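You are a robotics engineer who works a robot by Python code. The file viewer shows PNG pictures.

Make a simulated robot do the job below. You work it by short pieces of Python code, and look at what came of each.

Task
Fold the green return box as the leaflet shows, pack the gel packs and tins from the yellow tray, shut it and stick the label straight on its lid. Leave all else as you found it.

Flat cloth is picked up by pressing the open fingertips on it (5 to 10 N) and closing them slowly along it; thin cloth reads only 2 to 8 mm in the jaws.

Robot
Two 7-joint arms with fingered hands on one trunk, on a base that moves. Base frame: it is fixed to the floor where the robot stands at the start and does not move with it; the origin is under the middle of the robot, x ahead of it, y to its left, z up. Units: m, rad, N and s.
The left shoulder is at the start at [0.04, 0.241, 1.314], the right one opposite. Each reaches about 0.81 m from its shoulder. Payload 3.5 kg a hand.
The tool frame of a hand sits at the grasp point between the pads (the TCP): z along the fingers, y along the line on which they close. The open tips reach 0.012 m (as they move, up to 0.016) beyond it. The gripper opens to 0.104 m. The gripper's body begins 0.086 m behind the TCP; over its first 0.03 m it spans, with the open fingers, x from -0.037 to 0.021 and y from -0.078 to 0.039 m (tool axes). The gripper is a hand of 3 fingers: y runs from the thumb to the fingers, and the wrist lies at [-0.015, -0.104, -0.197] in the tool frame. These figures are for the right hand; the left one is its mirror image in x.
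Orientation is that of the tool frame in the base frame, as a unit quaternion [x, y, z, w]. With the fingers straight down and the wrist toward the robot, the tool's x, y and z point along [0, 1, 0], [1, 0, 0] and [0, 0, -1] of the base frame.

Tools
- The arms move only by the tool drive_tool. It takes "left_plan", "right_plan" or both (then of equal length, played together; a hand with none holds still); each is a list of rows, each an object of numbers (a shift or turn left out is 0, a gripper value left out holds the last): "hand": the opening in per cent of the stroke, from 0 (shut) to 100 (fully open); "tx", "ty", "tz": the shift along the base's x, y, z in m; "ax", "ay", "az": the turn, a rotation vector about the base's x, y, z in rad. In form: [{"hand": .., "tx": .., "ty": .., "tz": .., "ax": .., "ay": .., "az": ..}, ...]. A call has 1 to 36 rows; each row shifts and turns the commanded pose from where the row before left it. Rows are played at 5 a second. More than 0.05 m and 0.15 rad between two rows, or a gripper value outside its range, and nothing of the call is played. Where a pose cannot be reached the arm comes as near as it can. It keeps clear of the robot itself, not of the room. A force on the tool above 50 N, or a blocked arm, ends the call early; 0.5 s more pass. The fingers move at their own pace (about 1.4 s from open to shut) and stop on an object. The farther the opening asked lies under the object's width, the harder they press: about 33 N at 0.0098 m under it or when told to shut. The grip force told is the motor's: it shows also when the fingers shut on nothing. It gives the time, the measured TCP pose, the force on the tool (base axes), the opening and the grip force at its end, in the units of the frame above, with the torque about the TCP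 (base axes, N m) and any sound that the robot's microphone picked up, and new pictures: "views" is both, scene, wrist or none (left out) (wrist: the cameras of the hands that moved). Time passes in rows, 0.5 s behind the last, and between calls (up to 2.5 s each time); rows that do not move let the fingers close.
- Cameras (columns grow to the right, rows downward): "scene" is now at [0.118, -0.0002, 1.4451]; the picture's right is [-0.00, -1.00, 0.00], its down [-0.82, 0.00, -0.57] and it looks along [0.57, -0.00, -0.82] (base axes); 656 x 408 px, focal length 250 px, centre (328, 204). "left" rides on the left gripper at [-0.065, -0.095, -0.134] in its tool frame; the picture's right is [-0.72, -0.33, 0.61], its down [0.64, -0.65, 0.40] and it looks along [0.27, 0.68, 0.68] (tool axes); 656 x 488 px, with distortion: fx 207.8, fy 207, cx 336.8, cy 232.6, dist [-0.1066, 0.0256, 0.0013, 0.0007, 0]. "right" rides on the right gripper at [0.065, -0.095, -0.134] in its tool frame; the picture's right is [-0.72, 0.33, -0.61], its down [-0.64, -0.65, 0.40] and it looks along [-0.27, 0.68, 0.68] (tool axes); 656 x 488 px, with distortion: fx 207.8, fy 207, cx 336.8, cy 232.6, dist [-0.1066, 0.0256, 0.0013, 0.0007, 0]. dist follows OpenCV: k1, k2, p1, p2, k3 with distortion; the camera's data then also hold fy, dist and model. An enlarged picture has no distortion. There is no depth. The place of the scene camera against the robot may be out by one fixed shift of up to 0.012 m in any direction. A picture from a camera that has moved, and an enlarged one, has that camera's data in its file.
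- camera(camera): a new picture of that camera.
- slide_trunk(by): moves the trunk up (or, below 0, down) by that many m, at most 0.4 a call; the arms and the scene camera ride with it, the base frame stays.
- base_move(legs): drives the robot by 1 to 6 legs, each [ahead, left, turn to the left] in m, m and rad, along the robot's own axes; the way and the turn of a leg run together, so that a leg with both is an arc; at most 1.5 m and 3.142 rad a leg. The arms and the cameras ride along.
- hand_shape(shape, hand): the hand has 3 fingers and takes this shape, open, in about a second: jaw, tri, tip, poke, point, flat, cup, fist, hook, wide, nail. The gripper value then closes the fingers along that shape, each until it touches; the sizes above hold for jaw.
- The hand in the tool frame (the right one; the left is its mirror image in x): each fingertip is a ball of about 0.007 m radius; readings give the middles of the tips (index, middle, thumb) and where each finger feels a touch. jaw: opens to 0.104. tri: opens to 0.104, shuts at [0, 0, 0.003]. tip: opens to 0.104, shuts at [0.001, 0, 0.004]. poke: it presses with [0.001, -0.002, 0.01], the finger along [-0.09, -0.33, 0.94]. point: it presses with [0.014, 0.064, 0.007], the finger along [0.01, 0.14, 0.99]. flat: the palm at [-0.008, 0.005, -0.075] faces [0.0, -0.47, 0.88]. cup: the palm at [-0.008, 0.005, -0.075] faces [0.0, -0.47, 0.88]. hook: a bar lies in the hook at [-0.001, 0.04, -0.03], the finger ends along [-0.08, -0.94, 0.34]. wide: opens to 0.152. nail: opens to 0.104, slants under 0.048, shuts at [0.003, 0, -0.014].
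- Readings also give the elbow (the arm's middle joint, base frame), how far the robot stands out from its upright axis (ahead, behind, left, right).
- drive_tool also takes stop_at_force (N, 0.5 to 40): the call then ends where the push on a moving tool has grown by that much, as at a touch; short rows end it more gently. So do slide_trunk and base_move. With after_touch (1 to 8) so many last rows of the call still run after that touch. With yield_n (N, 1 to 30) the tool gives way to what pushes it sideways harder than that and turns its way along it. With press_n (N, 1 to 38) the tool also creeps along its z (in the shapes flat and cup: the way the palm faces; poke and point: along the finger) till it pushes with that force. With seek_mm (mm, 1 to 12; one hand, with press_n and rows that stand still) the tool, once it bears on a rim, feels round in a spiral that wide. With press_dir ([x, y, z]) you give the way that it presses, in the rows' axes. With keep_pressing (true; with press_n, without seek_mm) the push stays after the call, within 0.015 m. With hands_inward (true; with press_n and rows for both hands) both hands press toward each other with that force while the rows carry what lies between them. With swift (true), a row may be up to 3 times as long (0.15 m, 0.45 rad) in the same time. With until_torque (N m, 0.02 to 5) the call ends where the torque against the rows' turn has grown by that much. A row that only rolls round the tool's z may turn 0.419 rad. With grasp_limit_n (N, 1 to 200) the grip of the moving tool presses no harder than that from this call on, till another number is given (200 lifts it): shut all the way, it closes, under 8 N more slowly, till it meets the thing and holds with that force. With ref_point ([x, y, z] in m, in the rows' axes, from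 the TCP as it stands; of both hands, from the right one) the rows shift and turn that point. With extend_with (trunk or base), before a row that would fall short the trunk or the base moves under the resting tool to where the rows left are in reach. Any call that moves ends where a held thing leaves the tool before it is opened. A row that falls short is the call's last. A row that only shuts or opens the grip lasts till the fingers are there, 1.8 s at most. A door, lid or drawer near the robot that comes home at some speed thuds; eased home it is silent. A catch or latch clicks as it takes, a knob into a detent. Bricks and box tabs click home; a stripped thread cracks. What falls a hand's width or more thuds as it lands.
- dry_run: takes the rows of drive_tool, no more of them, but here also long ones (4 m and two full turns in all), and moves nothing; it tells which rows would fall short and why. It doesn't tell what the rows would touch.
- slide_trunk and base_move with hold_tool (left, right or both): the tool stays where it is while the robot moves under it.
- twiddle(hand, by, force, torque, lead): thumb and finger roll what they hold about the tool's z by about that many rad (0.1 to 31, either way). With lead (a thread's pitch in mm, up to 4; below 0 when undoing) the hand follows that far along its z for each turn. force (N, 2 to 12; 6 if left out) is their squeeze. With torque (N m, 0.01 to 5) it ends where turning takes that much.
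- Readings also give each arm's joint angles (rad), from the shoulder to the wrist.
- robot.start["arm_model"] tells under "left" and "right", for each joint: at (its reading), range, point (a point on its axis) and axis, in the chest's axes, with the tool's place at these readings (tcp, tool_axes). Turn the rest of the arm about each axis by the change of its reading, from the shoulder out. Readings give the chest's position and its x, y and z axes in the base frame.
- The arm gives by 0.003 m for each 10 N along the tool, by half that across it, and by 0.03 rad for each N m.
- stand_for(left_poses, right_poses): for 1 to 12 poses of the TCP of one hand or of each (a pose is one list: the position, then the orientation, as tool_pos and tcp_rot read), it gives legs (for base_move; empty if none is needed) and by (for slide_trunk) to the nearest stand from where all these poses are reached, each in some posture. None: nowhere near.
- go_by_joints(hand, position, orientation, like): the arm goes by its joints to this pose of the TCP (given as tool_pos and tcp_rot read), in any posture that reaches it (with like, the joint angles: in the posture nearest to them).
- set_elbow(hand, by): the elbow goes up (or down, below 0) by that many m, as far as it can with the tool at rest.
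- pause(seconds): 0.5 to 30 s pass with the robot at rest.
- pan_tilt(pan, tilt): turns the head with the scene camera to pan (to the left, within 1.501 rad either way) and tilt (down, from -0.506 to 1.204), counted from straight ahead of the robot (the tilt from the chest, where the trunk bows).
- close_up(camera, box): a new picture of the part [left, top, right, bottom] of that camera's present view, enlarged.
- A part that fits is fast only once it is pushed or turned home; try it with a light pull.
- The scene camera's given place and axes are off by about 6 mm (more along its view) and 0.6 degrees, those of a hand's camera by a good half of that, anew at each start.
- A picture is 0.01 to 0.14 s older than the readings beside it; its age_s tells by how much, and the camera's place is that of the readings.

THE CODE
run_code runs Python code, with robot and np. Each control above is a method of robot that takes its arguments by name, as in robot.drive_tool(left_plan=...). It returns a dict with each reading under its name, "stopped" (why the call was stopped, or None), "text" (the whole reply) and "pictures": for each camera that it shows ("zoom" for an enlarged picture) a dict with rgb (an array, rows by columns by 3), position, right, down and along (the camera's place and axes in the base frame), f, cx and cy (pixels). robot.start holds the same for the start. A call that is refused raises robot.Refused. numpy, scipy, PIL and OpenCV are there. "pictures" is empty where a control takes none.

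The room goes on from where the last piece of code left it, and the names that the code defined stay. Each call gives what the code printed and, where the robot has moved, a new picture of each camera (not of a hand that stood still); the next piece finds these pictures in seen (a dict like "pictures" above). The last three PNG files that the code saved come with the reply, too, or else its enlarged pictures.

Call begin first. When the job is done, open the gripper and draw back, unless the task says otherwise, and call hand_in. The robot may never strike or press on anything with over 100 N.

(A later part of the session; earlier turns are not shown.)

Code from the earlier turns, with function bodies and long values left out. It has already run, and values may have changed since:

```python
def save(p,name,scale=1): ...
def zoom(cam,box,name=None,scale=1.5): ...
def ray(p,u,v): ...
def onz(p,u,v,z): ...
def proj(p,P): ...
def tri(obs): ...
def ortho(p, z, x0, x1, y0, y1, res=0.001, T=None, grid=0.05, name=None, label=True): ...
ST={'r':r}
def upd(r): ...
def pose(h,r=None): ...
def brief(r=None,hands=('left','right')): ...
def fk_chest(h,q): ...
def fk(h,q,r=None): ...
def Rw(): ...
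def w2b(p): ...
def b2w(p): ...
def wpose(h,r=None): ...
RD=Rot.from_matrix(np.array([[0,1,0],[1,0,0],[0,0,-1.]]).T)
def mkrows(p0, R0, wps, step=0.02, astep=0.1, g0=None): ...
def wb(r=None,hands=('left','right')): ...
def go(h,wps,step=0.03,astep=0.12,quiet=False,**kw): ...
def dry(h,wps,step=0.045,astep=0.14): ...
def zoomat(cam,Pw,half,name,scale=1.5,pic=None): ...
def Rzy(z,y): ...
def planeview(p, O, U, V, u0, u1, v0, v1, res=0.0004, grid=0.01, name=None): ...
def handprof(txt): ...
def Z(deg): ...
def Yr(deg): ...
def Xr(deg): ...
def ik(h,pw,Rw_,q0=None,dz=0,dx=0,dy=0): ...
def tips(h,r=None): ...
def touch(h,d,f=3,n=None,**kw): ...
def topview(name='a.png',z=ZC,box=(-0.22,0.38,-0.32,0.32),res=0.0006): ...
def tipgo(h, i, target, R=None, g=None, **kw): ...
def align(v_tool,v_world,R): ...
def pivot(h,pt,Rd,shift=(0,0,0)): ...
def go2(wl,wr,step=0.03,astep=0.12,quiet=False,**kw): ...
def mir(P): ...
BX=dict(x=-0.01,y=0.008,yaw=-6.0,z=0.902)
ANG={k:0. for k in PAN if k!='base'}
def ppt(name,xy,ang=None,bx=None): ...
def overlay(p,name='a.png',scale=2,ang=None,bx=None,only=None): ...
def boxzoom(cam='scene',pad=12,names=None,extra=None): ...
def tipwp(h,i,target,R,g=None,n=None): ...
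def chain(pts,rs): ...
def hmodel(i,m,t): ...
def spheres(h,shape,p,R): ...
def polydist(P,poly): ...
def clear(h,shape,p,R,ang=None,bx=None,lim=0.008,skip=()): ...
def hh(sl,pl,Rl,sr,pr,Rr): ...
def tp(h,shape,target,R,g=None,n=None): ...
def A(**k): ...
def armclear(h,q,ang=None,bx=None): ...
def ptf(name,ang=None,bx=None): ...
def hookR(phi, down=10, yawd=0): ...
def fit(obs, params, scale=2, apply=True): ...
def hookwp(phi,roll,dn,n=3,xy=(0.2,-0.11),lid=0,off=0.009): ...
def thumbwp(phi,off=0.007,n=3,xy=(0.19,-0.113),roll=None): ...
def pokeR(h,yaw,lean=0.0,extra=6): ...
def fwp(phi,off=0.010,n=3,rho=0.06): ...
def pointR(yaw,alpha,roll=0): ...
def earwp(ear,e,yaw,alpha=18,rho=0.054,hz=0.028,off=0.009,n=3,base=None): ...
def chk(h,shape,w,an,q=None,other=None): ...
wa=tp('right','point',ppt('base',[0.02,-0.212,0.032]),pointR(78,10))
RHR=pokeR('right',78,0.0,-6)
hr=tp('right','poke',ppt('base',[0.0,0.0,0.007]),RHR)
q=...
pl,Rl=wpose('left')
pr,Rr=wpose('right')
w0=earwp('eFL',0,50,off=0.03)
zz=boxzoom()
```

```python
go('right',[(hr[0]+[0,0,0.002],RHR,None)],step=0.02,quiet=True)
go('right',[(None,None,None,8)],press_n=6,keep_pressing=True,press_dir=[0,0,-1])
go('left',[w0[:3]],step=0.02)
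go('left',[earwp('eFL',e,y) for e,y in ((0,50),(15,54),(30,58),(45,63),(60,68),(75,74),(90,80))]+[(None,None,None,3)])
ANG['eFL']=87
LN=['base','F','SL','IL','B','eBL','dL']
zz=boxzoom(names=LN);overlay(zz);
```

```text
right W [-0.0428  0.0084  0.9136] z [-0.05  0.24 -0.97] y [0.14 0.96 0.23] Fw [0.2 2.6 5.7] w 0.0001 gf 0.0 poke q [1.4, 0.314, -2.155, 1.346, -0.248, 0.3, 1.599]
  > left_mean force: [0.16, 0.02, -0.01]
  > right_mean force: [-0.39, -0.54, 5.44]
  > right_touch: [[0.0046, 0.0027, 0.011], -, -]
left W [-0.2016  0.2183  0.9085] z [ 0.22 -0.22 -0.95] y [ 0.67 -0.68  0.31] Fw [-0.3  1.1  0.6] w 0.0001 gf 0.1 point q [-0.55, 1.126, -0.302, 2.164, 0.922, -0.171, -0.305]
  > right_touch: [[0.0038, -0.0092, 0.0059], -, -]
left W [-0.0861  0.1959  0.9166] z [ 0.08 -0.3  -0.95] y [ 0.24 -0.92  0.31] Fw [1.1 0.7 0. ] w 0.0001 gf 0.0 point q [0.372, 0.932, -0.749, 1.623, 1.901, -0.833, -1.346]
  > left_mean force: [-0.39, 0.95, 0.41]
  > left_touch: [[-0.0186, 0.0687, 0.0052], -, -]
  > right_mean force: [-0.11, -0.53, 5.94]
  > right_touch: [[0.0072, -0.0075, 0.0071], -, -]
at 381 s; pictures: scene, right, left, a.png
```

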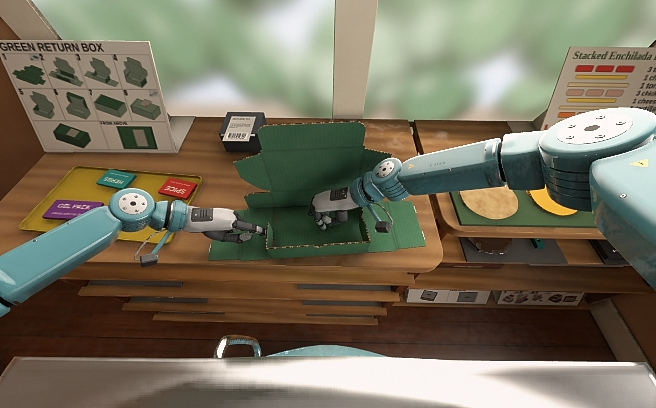

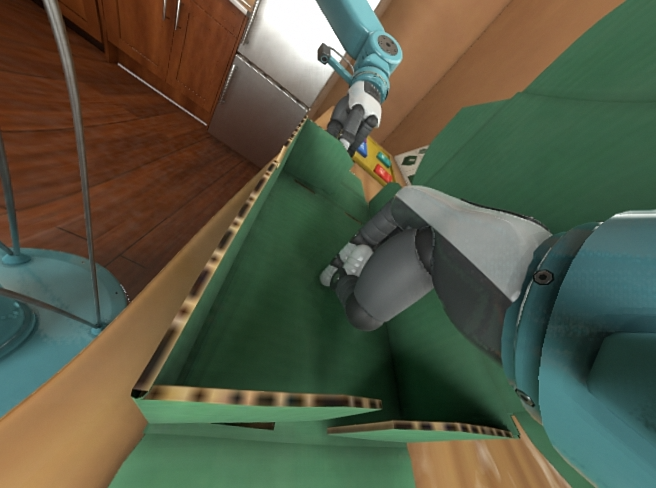

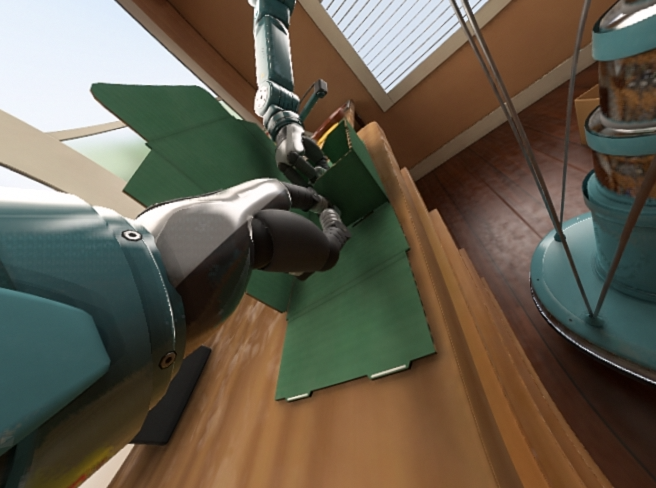

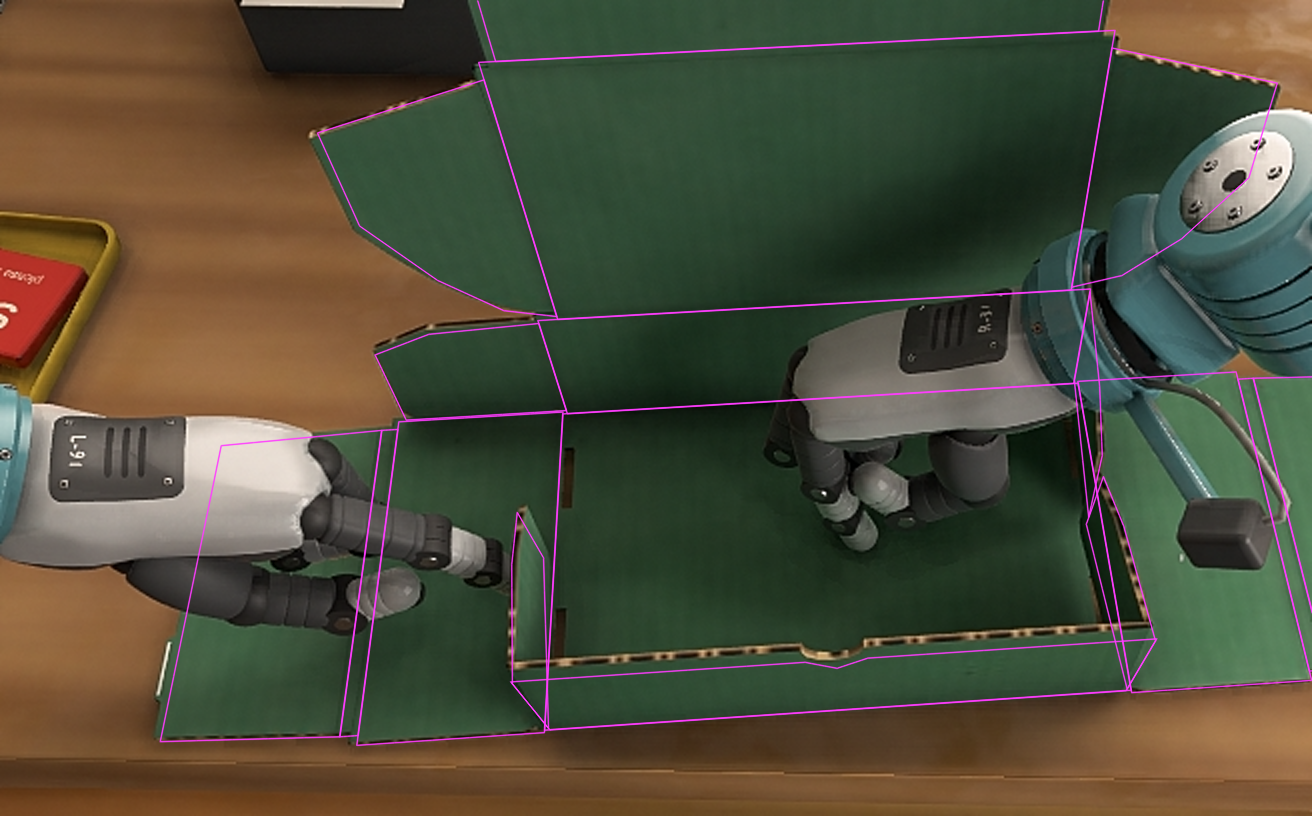

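```python
ANG['F']=86
go('left',[earwp('eFL',e,y) for e,y in ((105,82),(120,84),(132,85))]+[(None,None,None,8)],quiet=True)
go('left',[earwp('eFL',e,y,off=o) for e,y,o in ((115,82,0.009),(95,80,0.012),(80,76,0.025))],quiet=True)
ANG['eFL']=94
wa=tp('left','point',ppt('base',[0.02,0.212,0.032]),pointR(-80,10))
go('left',[wa,earwp('eBL',0,80,10,0.098,off=0.02)[:3],earwp('eBL',0,80,10,0.054,off=0.02)[:3]],step=0.02)
go('left',[earwp('eBL',e,82,a) for e,a in ((0,10),(15,12),(30,14),(45,16),(60,18),(75,18),(90,18))]+[(None,None,None,3)])
ANG['eBL']=88
zz=boxzoom(names=LN);overlay(zz);
```

```text
left W [0.0274 0.249  0.9195] z [ 0.04 -0.17 -0.98] y [ 0.25 -0.95  0.18] Fw [-1.   1.   0.4] w 0.0001 gf 0.0 point q [0.773, 0.696, -0.819, 1.042, 1.812, -1.136, -1.431]
  > right_touch: [[0.0068, -0.007, 0.0067], -, -]
left W [-0.0399  0.1968  0.9077] z [ 0.07 -0.3  -0.95] y [ 0.21 -0.93  0.31] Fw [-0.8  0.8  0.3] w 0.0001 gf 0.0 point q [0.503, 0.782, -0.738, 1.377, 1.883, -0.986, -1.435]
  > left_mean force: [-0.32, 0.56, 0.03]
  > left_touch: [[-0.0103, 0.0704, 0.0054], -, -]
  > right_mean force: [-0.33, 0.02, 6.33]
  > right_touch: [[0.0052, -0.0069, 0.0067], -, -]
at 395 s; pictures: scene, left, a.png
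```

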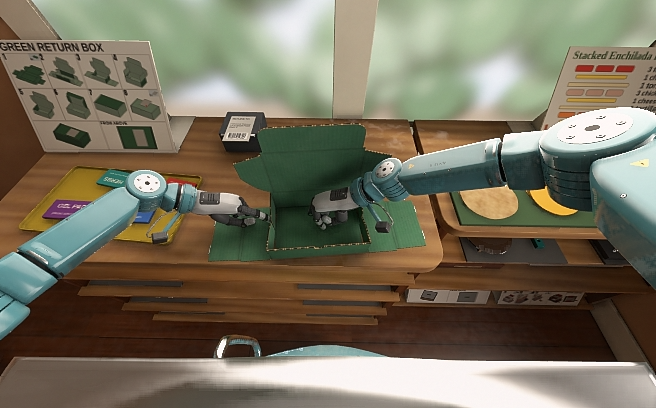

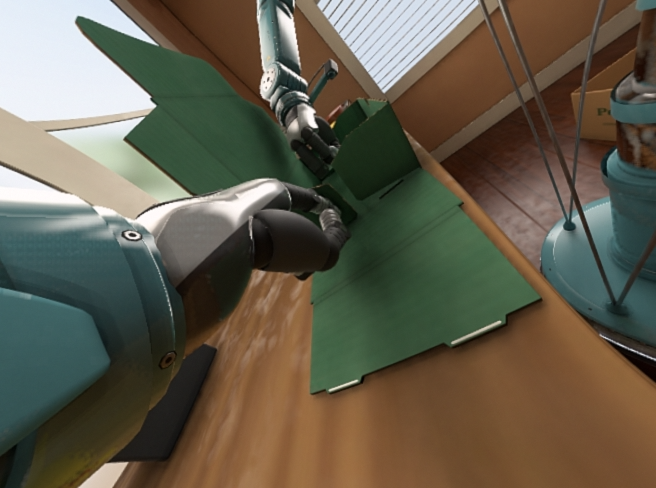

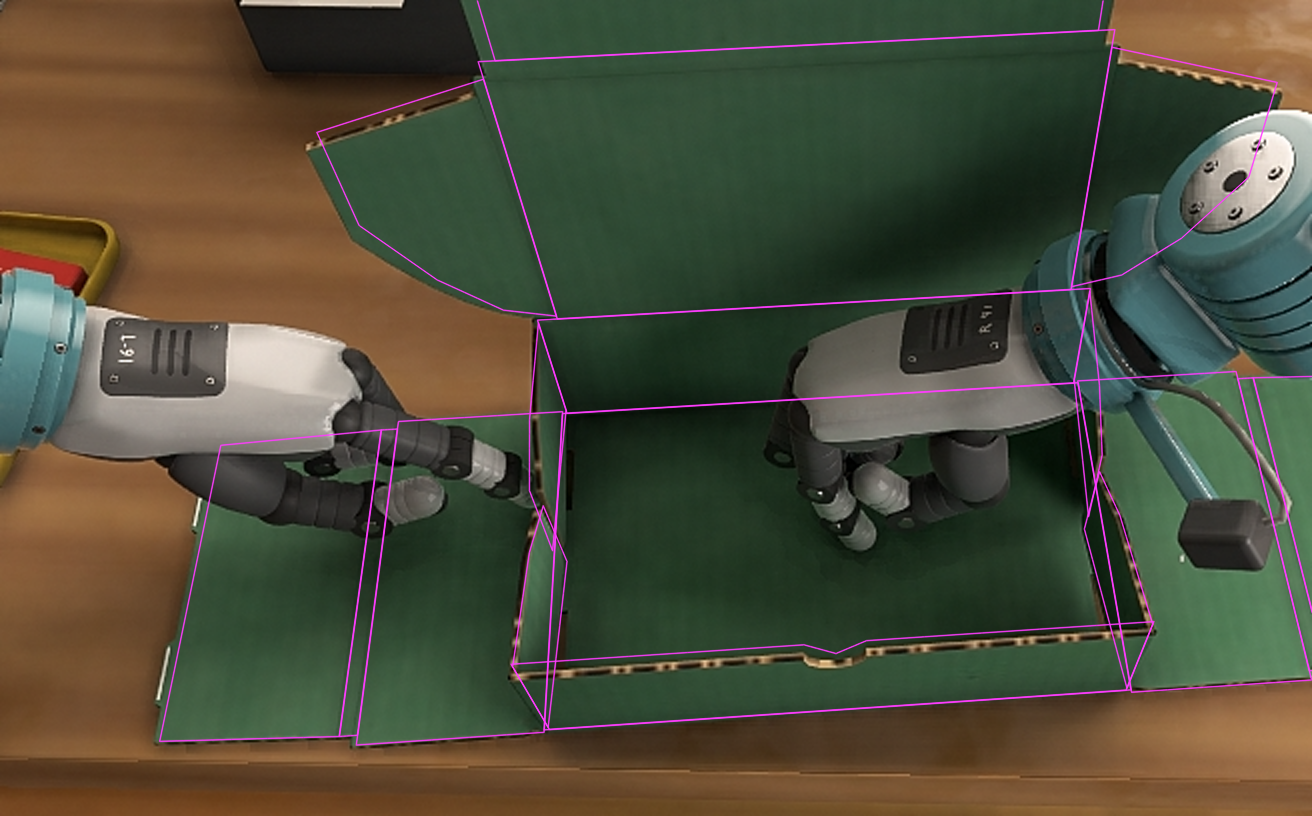

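```python
ANG['F']=82
go('left',[earwp('eBL',e,85,18) for e in (105,120,131)]+[(None,None,None,8)],quiet=True)
go('left',[earwp('eBL',e,82,18,off=o) for e,o in ((115,0.009),(95,0.012),(80,0.04))],quiet=True)
ANG['eBL']=94
zz=boxzoom(names=['base','F','SL','SR','B']);overlay(zz);
zl=boxzoom('left',names=['base','F','SL','IL','B']);save(zl,'b.png',1.5)
```

```text
at 401 s; pictures: scene, left, a.png, b.png
```

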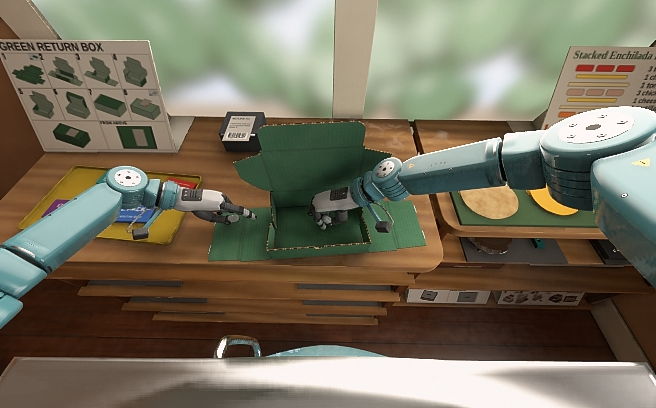

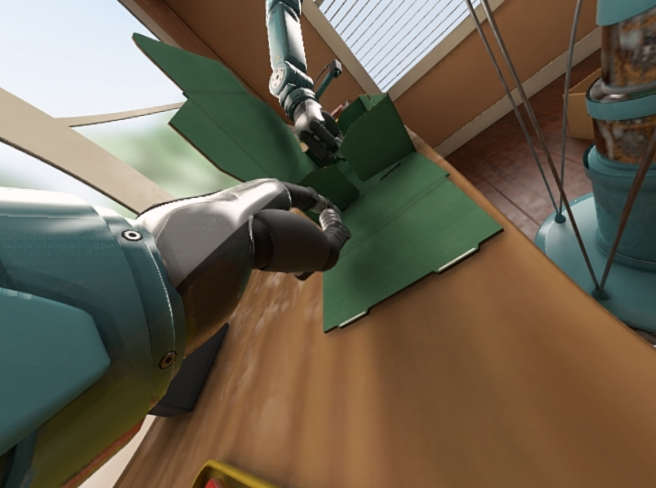

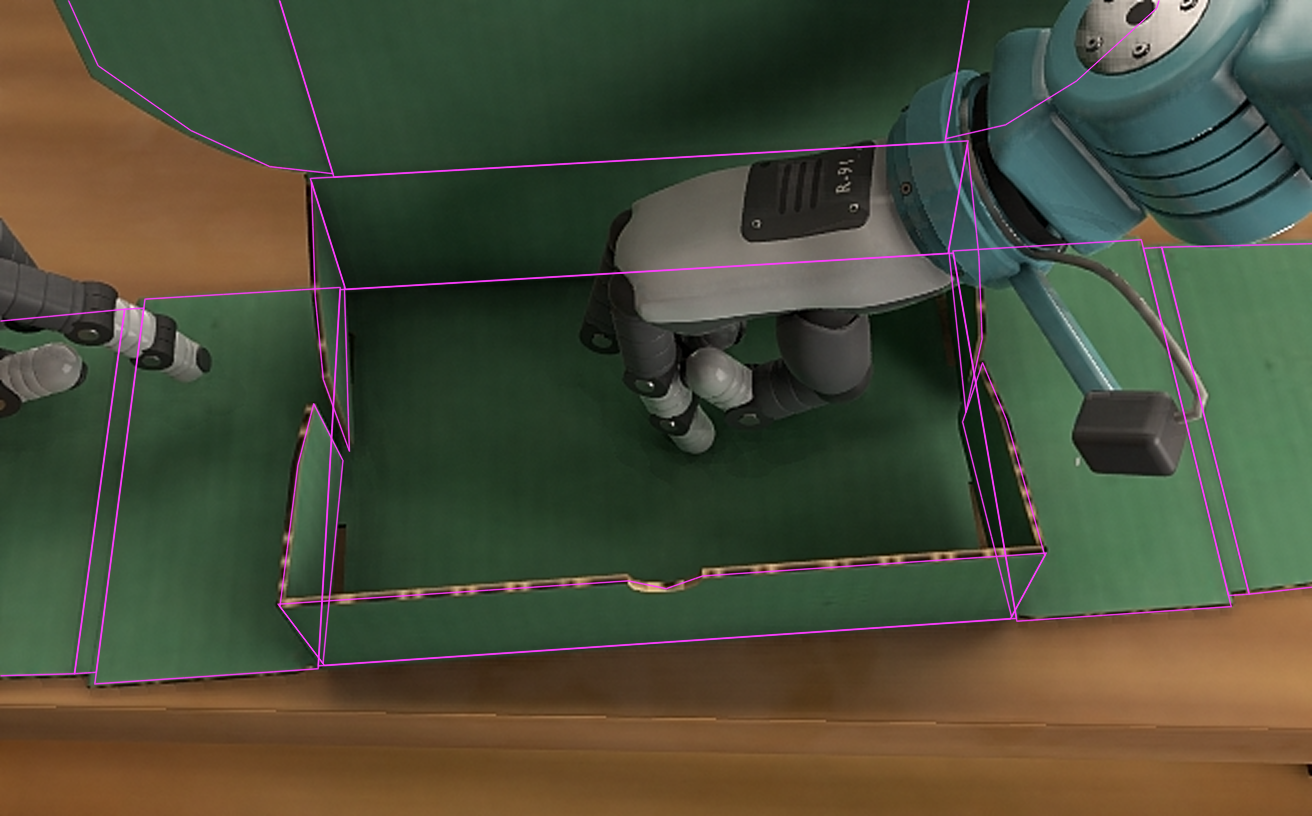

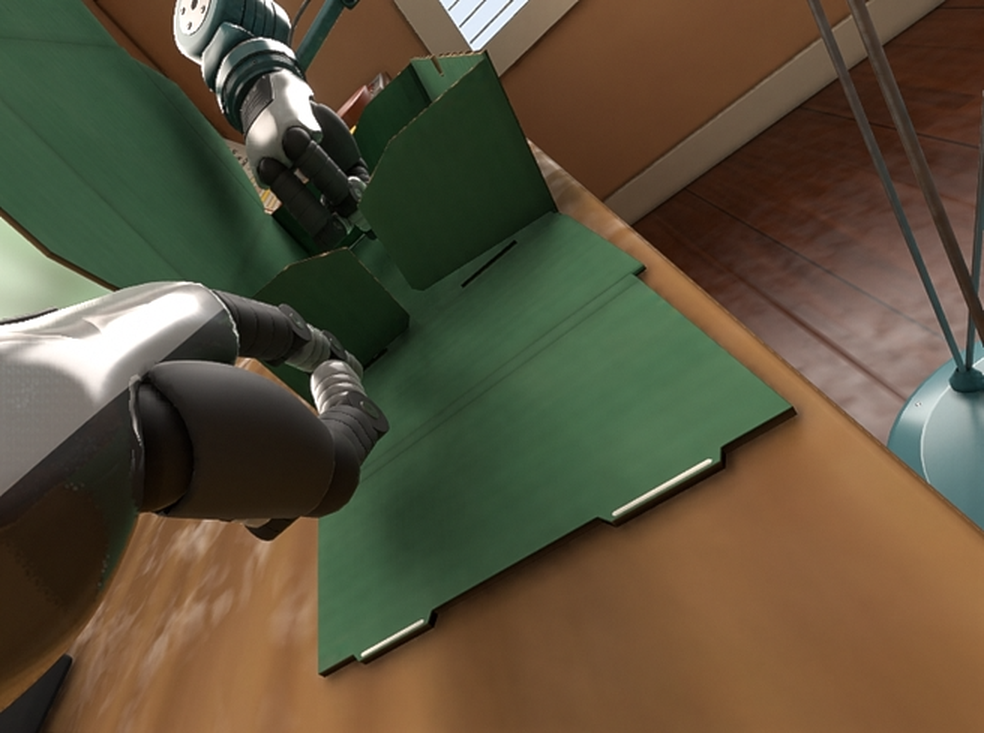

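```python
go('right',[(None,None,None,6)],press_n=2,keep_pressing=True,press_dir=[0,0,-1],quiet=True)
Rp=pointR(-75,8)
go('left',[tp('left','point',ppt('base',[0.088,0.225,0.035]),Rp),tp('left','point',ppt('base',[0.088,0.225,0.012]),Rp)],step=0.02,quiet=True)
touch('left',[0,0,-0.014],f=1.5,n=10)
t=tips('left')[0];pl,Rl=wpose('left');c=np.array([BX['x'],BX['y'],0])
wps=[]
for a in (4,8,12.5):
    d=Z(a).apply(t-c)+c-t;wps.append((pl+d+[0,0,-0.0005],None,None,5))
go('left',wps+[(None,None,None,2)])
BX['yaw']=13.5
zz=boxzoom();overlay(zz);
```

```text
STOPPED: stopped in row 9 (left hand): the force on the tool changed by as much as was asked; the commanded pose now lies on the row's line, as far along as the tool got
left W [0.013  0.3059 0.8967] z [ 0.05 -0.13 -0.99] y [ 0.34 -0.93  0.14] Fw [-0.2  0.5  1.5] w 0.0 gf 0.0 point q [0.695, 0.77, -0.761, 1.005, 1.831, -1.114, -1.492]
  > left_touch: [[-0.0144, 0.0624, 0.0061], -, -]
  > right_touch: [[0.0047, 0.0047, 0.0121], -, -]
  > stopped in row 9 (left hand): the force on the tool changed by as much as was asked; the commanded pose now lies on the row's line, as far along as the tool got
 tips [[0.0203, 0.2429, 0.9057], [0.0171, 0.3229, 0.9527], [0.0048, 0.2742, 0.9275]]
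left W [-0.039   0.3152  0.8967] z [ 0.05 -0.14 -0.99] y [ 0.34 -0.93  0.14] Fw [-0.1  0.2  2.6] w 0.0959 gf 0.1 point q [0.503, 0.929, -0.707, 1.272, 1.876, -1.028, -1.44]
  > left_mean force: [0.9, 0.02, 2.11]
  > left_touch: [[-0.0136, 0.0612, 0.0051], -, -]
  > right_mean force: [-0.44, -0.06, 1.91]
  > right_touch: [[0.0054, 0.0017, 0.01], -, -]
at 410 s; pictures: scene, left, a.png
```

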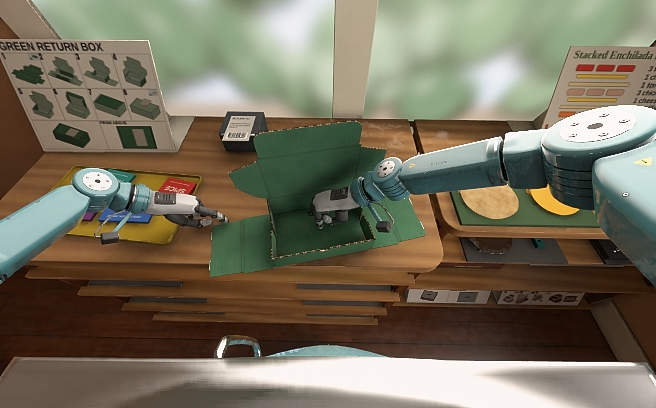

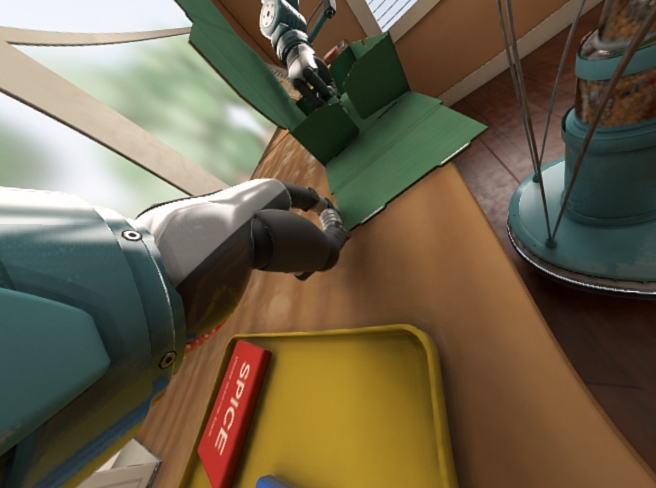

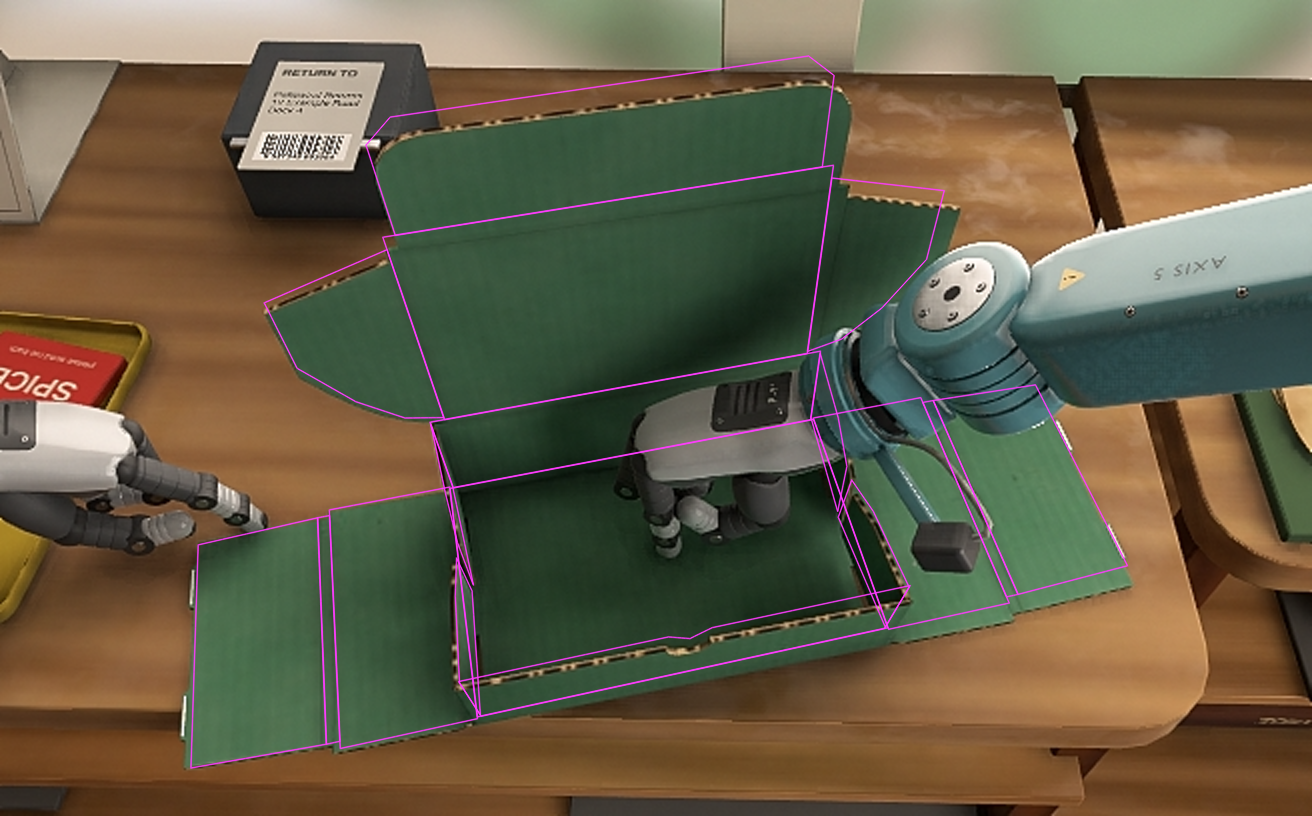

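```python
fit([(zz,'IL',(.068,.263),(196,545)),(zz,'IL',(-.068,.263),(187,769)),(zz,'IR',(-.068,-.263),(1131,585)),(zz,'SR',(-.075,-.187),(1012,621)),(zz,'F',(-.1455,.113),(457,688)),(zz,'F',(-.1455,-.113),(909,600)),(zz,'dL',(.258,.166),(265,312)),(zz,'dR',(.258,-.166),(959,209))],['x','y','yaw','F','B'])
RHR=pokeR('right',45,0.0,-6)
hr=tp('right','poke',ppt('base',[0.01,-0.05,0.007]),RHR)
chk('right','poke',hr,ANG)
RSL=Z(-48+BX['yaw'])*Yr(-8)*RD
def swp(s,phi,y=0.208,x=-0.062,off=0.010,n=3,R=None):
    n_='L' if s==1 else 'R';h='left' if s==1 else 'right'
    return tp(h,'flat',ppt('S'+n_,[x,s*y,-off],A(**{'S'+n_:phi})),R,None,n)
q=None
for phi,y,x in ((0,.21,-.064),(15,.205,-.06),(30,.2,-.05),(50,.19,-.04),(70,.18,-.035),(90,.175,-.03)):
    w=swp(1,phi,y,x,R=RSL);q=chk('left','flat',w,A(SL=phi),q);print('    tip',w[0]+RSL.apply([.011,.105,-.016]))
```

```text
{'x': -0.0549, 'y': 0.011, 'yaw': 12.2022, 'F': 82.7531, 'B': 91.7461} res px [ 4. -0. -1.  0.  2. -0.  0. -1. -3. -0.  1.  0.  1.  1. -3.  1.]
[-0.036 -0.041  0.912] [ 1.39  0.5  -2.17  1.64 -0.15 -0.18  1.67] ikerr 0.0 0.0 | base/i3:0 eFR/t1:7 table/i3:2  | 
[-0.251  0.253  0.862] [-0.05  1.35 -1.13  2.14  2.37  0.39 -1.55] ikerr 0.0 0.0 | IL/m2:-1 IL/m3:-6  | 
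    tip [-0.1619  0.2027  0.892 ]
[-0.246  0.249  0.885] [-0.01  1.41 -1.14  2.23  2.48  0.42 -1.63] ikerr 0.0 0.0 | spL/i3:7 spL/m3:6 IL/i3:5 IL/m2:-6 IL/m3:-7  | 
    tip [-0.1568  0.1982  0.9156]
[-0.234  0.24   0.905] [ 0.06  1.43 -1.15  2.29  2.66  0.44 -1.77] ikerr 0.0 0.0 | SL/i3:3 spL/i3:-3 spL/m3:3 IL/i2:3 IL/i3:-5 IL/m1:-1 IL/m2:-8 IL/m3:-6  | 
    tip [-0.1447  0.1897  0.9358]
[-0.219  0.22   0.923] [ 0.21  1.4  -1.23  2.36  2.86  0.52 -1.93] ikerr 0.0 0.0 | SL/i2:8 SL/i3:-4 SL/m3:1 spL/i2:1 spL/i3:-7 spL/m3:0 IL/i1:7 IL/i2:-7 IL/i3:-6 IL/m1:0 IL/m2:0 IL/m3:0  | 
    tip [-0.1302  0.1696  0.953 ]
[-0.209  0.198  0.929] [ 0.74  1.34 -1.75  2.38  2.86  0.63 -1.85] ikerr 0.0 0.0 | SL/i2:1 SL/i3:-6 SL/m3:1 spL/i2:-2 spL/i3:-4 spL/m2:7 spL/m3:3 IL/i2:-2 IL/i3:-2 IL/m2:6 IL/m3:5  | 
    tip [-0.1201  0.1469  0.9597]
[-0.2    0.177  0.932] [ 1.01  1.24 -2.01  2.39  2.86  0.72 -1.77] ikerr 0.0 0.0 | eFL/i2:7 eFL/i3:-1 eFL/m3:7 SL/i2:3 SL/i3:-5 SL/m3:1 spL/i2:3 spL/i3:0 spL/m3:6 IL/i2:4 IL/i3:4  | 
    tip [-0.1107  0.1268  0.962 ]
at 410 s; pictures: none, as the robot has not moved
```

```python
pr,Rr=wpose('right')
go('right',[(pr+[0,0,0.03],None,None),(hr[0]+[0,0,0.03],RHR,None),(hr[0]+[0,0,0.002],RHR,None)],step=0.015,quiet=True)
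go('right',[(None,None,None,8)],press_n=9,keep_pressing=True,press_dir=[0,0,-1])
pl,Rl=wpose('left')
RS0=Z(-58+BX['yaw'])*Yr(-2)*RD
go('left',[(pl+[0.005,0,0.0],None,None),(pl+[0.005,0,0.08],None,None),tp('left','flat',ppt('base',[-0.11,0.12,0.10]),RS0)],quiet=True)
upd(robot.hand_shape(shape='flat',hand='left'))
nud=[tp('left','flat',ppt('F',[-0.125,0.06,-0.03]),RS0),tp('left','flat',ppt('F',[-0.125,0.06,-0.009],A(F=94)),RS0,None,8),(None,None,None,4),tp('left','flat',ppt('F',[-0.125,0.06,-0.03]),RS0)]
def RSL(p): return Z(-52+BX['yaw'])*Yr(p)*RD
lift=[tp('left','flat',ppt('base',[-0.105,0.23,0.05]),RSL(-2)),tp('left','flat',ppt('base',[-0.1,0.225,-0.018]),RSL(-2)),swp(1,0,.21,-.064,0.018,R=RSL(-2))]
lift2=[swp(1,phi,y,x,off,R=RSL(p)) for phi,y,x,off,p in ((8,.21,-.063,.01,-2),(18,.205,-.058,.012,-2),(30,.2,-.05,.014,0),(42,.195,-.045,.015,4),(55,.19,-.04,.016,8),(68,.182,-.035,.016,10),(80,.177,-.03,.016,12),(90,.175,-.03,.015,12))]
dry('left',nud+lift);
r=robot.dry_run(left_plan=mkrows(*wpose('left'),[w[:3] for w in lift+lift2],0.05,0.15));print(r['text'])
```

```text
right W [-0.0352 -0.0387  0.9123] z [ 0.06  0.25 -0.97] y [0.54 0.81 0.24] Fw [ 0.1 -1.1 10.8] w 0.0001 gf 0.1 poke q [1.381, 0.504, -2.161, 1.639, -0.187, -0.188, 1.698]
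  > left_mean force: [0.04, 0.72, 2.16]
  > left_touch: [[-0.0137, 0.0624, 0.0048], -, -]
  > right_mean force: [0.34, -0.26, 7.82]
  > right_touch: [[0.003, 0.0025, 0.0108], -, -]
left W [-0.2238  0.2004  0.9817] z [ 0.03 -0.04 -1.  ] y [ 0.64 -0.77  0.05] Fw [-0.4 -0.5  0.8] w 0.0959 gf 0.1 point q [-0.007, 1.433, -0.717, 2.51, 0.597, -0.599, 0.372]
  > left hand out of reach, approached as far as the arm can: row 13 (row 13: joint 4 at its end (1 is at the shoulder); short by 0.024 m and 0.035 rad)
  > right_touch: [[0.004, 0.0043, 0.0111], -, -]
left hand would fall short: row 1 (row 1: joint 4 at its end (1 is at the shoulder); short by 0.012 m and 0.017 rad; another posture of the arm reaches the last pose; with extend_with the robot looks for a place from which the rows are in reach)
left fingertips at the last pose, as now bent (base frame): [[0.275, 0.032, 0.887], [0.285, 0.053, 0.876], [0.229, 0.015, 0.909]]
every row is in reach
left fingertips at the last pose, as now bent (base frame): [[0.351, -0.014, 0.967], [0.359, 0.008, 0.955], [0.311, -0.033, 0.999]]
at 419 s; pictures: scene, right, left
```

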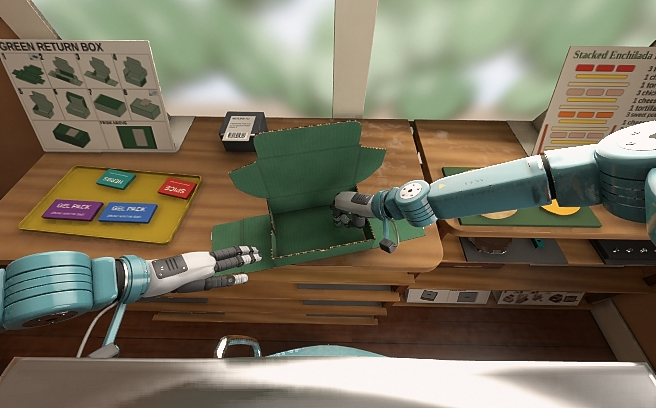

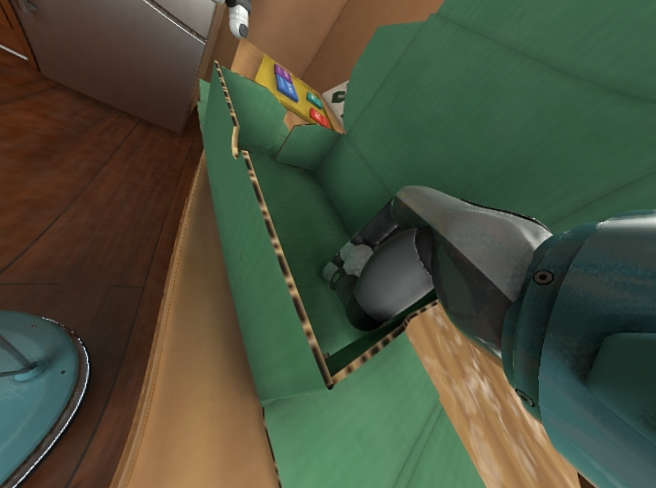

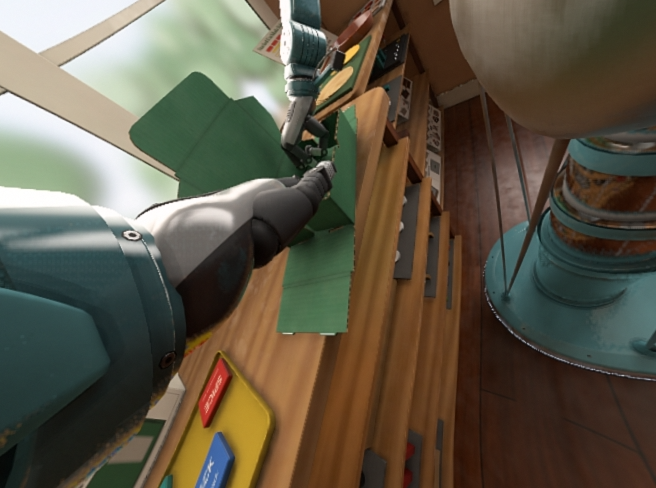

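```python
upd(robot.slide_trunk(by=0.05,hold_tool='both'));print(b2w(ST['r']['chest position']))
go('right',[(None,None,None,6)],press_n=9,keep_pressing=True,press_dir=[0,0,-1])
go('left',nud[:3],step=0.02)
go('left',nud[3:]+lift[:1],step=0.02)
zz=boxzoom(names=['base','F','SL','IL','B']);overlay(zz);
```

```text
[-0.4623 -0.0164  1.3842]
right W [-0.0372 -0.0397  0.9124] z [ 0.05  0.25 -0.97] y [0.53 0.81 0.24] Fw [-1.5 -1.4  8.5] w 0.0001 gf 0.1 poke q [1.192, 0.468, -2.063, 1.45, -0.33, -0.108, 1.731]
  > left_mean force: [0.01, -0.29, -0.03]
  > right_mean force: [-0.81, -2.85, 9.28]
  > right_touch: [[0.0045, 0.0043, 0.0117], -, -]
left W [-0.2268  0.1211  0.9349] z [ 0.02 -0.02 -1.  ] y [ 0.69 -0.72  0.03] Fw [-1.9 -0.6  0.2] w 0.0959 gf 0.1 flat q [-0.014, 0.892, -0.892, 2.269, 0.262, -0.84, 0.339]
  > left_mean force: [-1.01, -0.67, -0.13]
  > left_touch: [-, [0.0152, 0.1139, -0.0173], -]
  > right_mean force: [-0.97, 0.76, 8.67]
  > right_touch: [[0.0063, -0.0048, 0.0078], -, -]
left W [-0.2914  0.2696  0.9314] z [ 0.03 -0.02 -1.  ] y [ 0.77 -0.63  0.04] Fw [-0.2  0.4  0.1] w 0.0959 gf 0.1 flat q [-0.873, 1.363, -0.281, 2.264, -0.255, -0.318, 0.983]
  > right_touch: [[0.0057, -0.0063, 0.0077], -, -]
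at 430 s; pictures: scene, left, a.png
```

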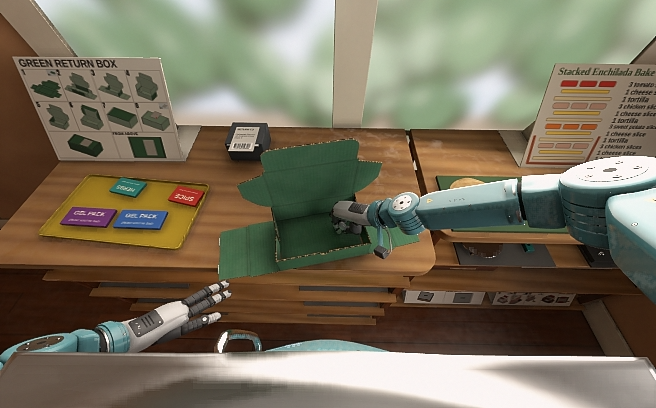

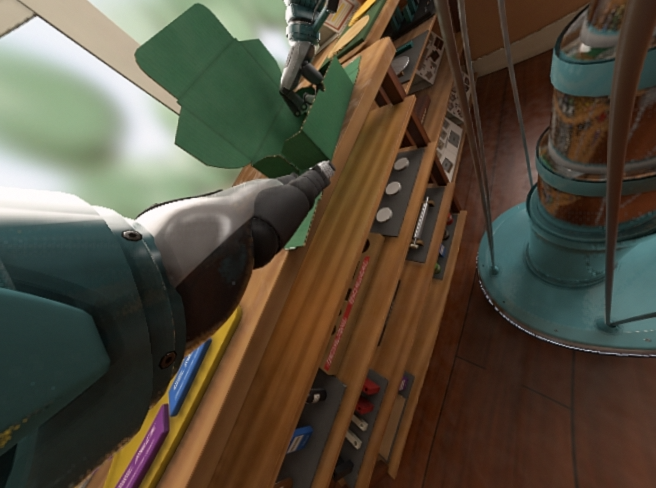

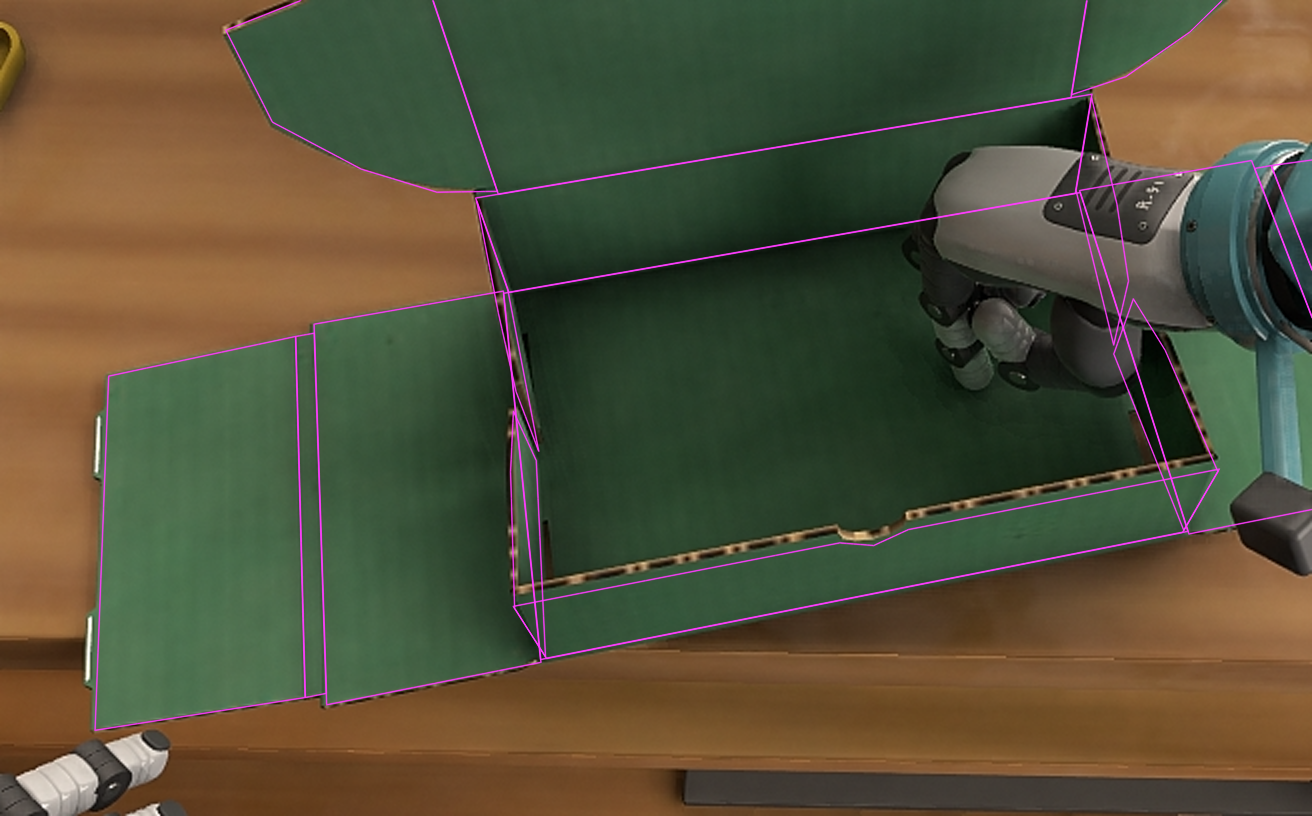

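```python
ANG['F']=87.3
go('left',lift[1:],step=0.015)
go('left',lift2[:5]+[(None,None,None,3)])
ANG['SL']=55
zz=boxzoom(names=['base','F','SL','IL','B']);overlay(zz);
```

```text
left W [-0.2502  0.262   0.8643] z [ 0.02 -0.02 -1.  ] y [ 0.77 -0.64  0.03] Fw [-1.1  1.1 -0.6] w 0.0959 gf 0.1 flat q [-0.23, 1.185, -0.831, 1.977, 0.035, -0.264, 0.674]
  > left_touch: [-, [0.0164, 0.0991, -0.0328], -]
  > right_touch: [[0.0058, -0.0066, 0.0069], -, -]
left W [-0.2183  0.2306  0.9526] z [-0.11  0.09 -0.99] y [ 0.77 -0.63 -0.14] Fw [-1.2  0.8 -0.4] w 0.0959 gf 0.0 flat q [0.168, 1.243, -0.974, 2.288, 0.504, -0.784, 0.485]
  > left_mean force: [-1.21, 0.61, -1.1]
  > left_touch: [-, [0.008, 0.1014, -0.0383], -]
  > right_mean force: [2.17, 2.09, 8.83]
  > right_touch: [[0.0062, -0.0069, 0.0071], -, -]
at 436 s; pictures: scene, left, a.png
```

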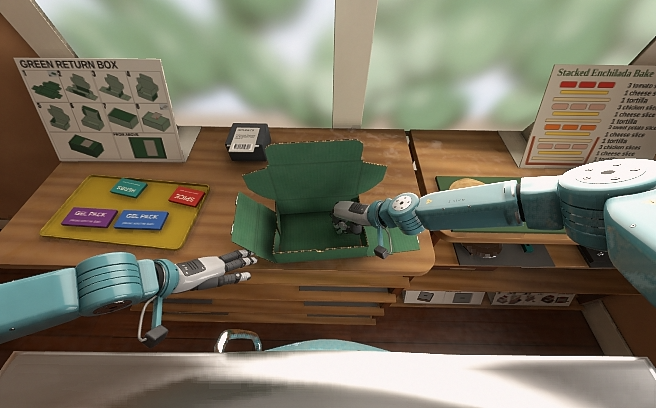

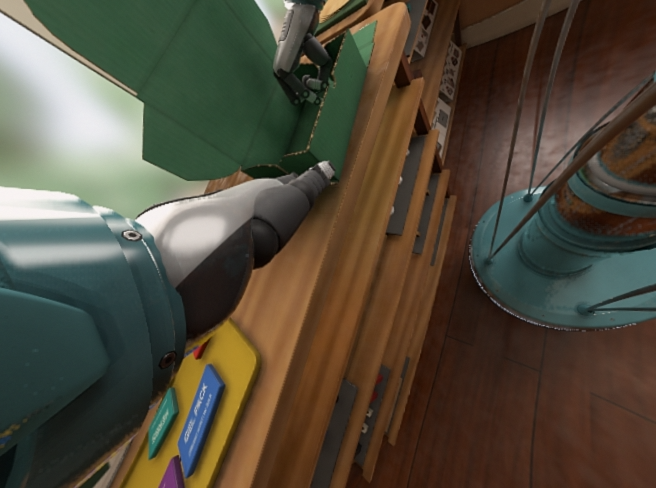

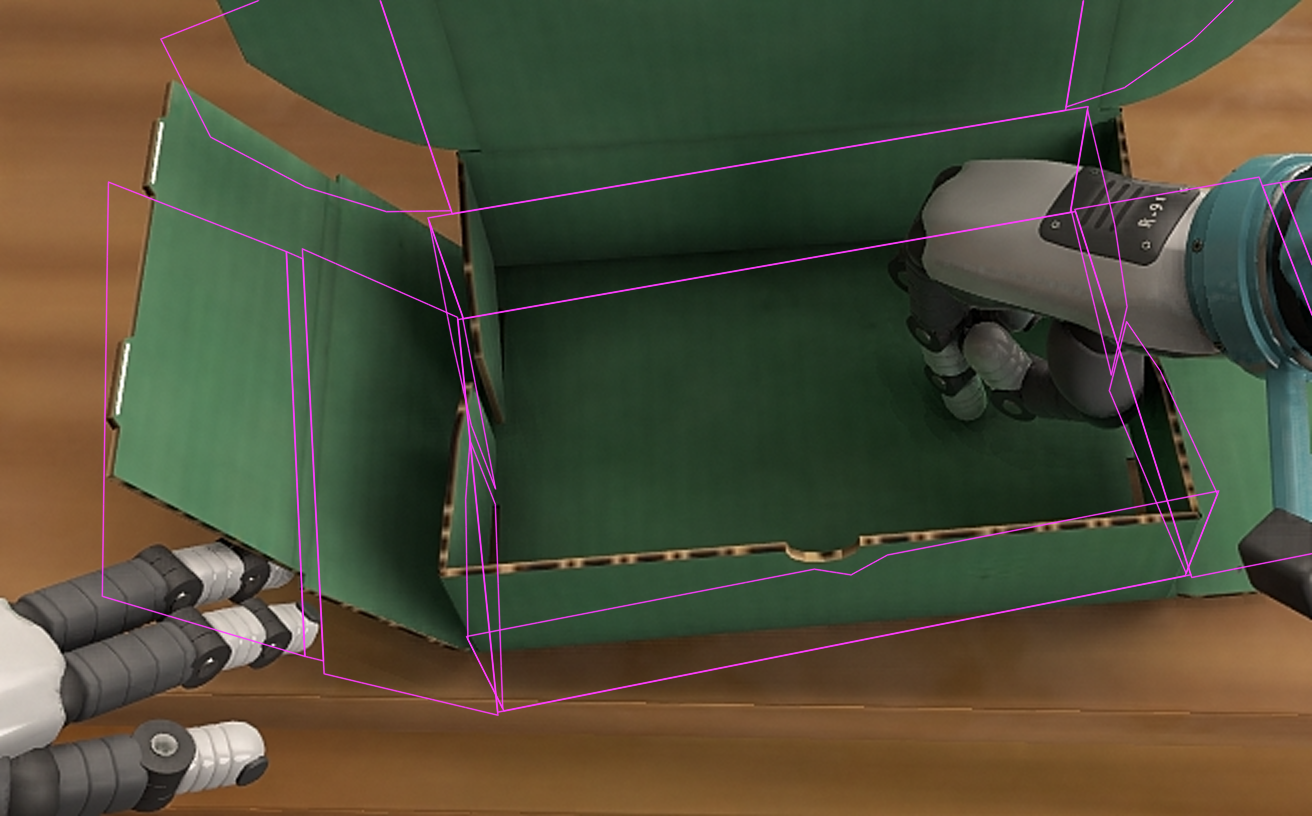

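```python
fit([(zz,'IL',(.068,.263),(175,82)),(zz,'IL',(-.068,.263),(114,475)),(zz,'SL',(.075,.187),(338,176)),(zz,'F',(-.1455,.113),(443,573)),(zz,'F',(-.1455,-.113),(1198,515)),(zz,'B',(.143,.113),(460,152)),(zz,'B',(.143,-.113),(1120,110)),(zz,'base',(-.074,.115),(466,649))],['x','y','yaw','SL','IL'])
pl,Rl=wpose('left');print(clear('left','flat',pl,Rl))
def tobox(P): M,t=ptf('base');return (np.array(P)-t)@M
print(tobox(tips('left')))
def RSL(p,yaw=-52): return Z(yaw+BX['yaw'])*Yr(p)*RD
lift3=[swp(1,phi,y,x,off,R=RSL(p,yw)) for phi,y,x,off,p,yw in ((60,.185,-.058,.011,9,-50),(68,.18,-.056,.010,10,-56),(78,.177,-.054,.010,12,-62),(88,.175,-.052,.010,12,-66))]
q=None
for w,phi in zip(lift3,(60,68,78,88)): q=chk('left','flat',w,A(SL=phi),q)
```

```text
{'x': -0.0465, 'y': 0.0104, 'yaw': 5.1304, 'SL': 55.5183, 'IL': 7.7491} res px [-1. -3.  0.  1. -0.  1. -5. -5. -0. -4. -1.  7.  2.  6.  6. -1.]
SL/i3:7 SL/m3:5 spL/m3:4 IL/m2:3 IL/m3:3
[[-0.0903  0.157   0.0622]
 [-0.0662  0.1668  0.0559]
 [-0.1337  0.1618  0.0897]]
[-0.202  0.231  0.958] [ 0.27  1.22 -1.    2.24  0.68 -0.8   0.29] ikerr 0.0 0.0 | SL/i3:-2 SL/m3:1 spL/i3:2 spL/m2:5 spL/m3:1 IL/i2:7 IL/i3:4 IL/m1:3 IL/m2:0 IL/m3:1  | 
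[-0.191  0.229  0.961] [ 0.35  1.19 -1.02  2.2   0.82 -0.83  0.11] ikerr 0.0 0.0 | SL/i2:7 SL/i3:-4 SL/m3:0 spL/i2:6 spL/i3:1 spL/m2:3 spL/m3:1 IL/i2:5 IL/i3:3 IL/m1:7 IL/m2:2 IL/m3:1  | 
[-0.18   0.225  0.967] [ 0.44  1.15 -1.03  2.16  0.93 -0.92 -0.05] ikerr 0.0 0.0 | SL/i2:7 SL/i3:-3 SL/m3:1 spL/i2:5 spL/i3:0 spL/m2:5 spL/m3:2 IL/i2:5 IL/i3:3 IL/m2:5 IL/m3:4  | 
[-0.171  0.22   0.968] [ 0.48  1.11 -1.04  2.12  0.99 -0.94 -0.15] ikerr 0.0 0.0 | F/i3:7 eFL/i3:4 eFL/m3:7 SL/i3:0 SL/m3:1 spL/i2:8 spL/i3:2 spL/m3:4 IL/i2:8 IL/i3:5 IL/m3:7  |
at 436 s; pictures: none, as the robot has not moved
```

```python
ANG['IL']=3
lift3=[swp(1,phi,y,x,off,R=RSL(p,yw)) for phi,y,x,off,p,yw in ((62,.183,-.062,.011,10,-56),(70,.178,-.058,.011,12,-66),(78,.175,-.05,.011,14,-74),(85,.173,-.042,.011,14,-78),(91,.173,-.038,.010,14,-78))]
go('left',lift3+[(None,None,None,5)])
ANG['SL']=89
zz=boxzoom(names=['base','F','SL','IL','B']);overlay(zz);
```

```text
left W [-0.1387  0.2299  0.9699] z [-0.08  0.24 -0.97] y [ 0.28 -0.93 -0.25] Fw [-0.8  4.7 -1.4] w 0.0002 gf 0.1 flat q [0.62, 1.035, -1.072, 1.965, 1.194, -1.051, -0.497]
  > left_mean force: [-4.2, 4.38, -2.07]
  > left_touch: [-, [0.0069, 0.1141, -0.0184], -]
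  > right_mean force: [2.42, -3.17, 9.34]
  > right_touch: [[0.0063, -0.0084, 0.0068], -, -]
at 441 s; pictures: scene, left, a.png
```

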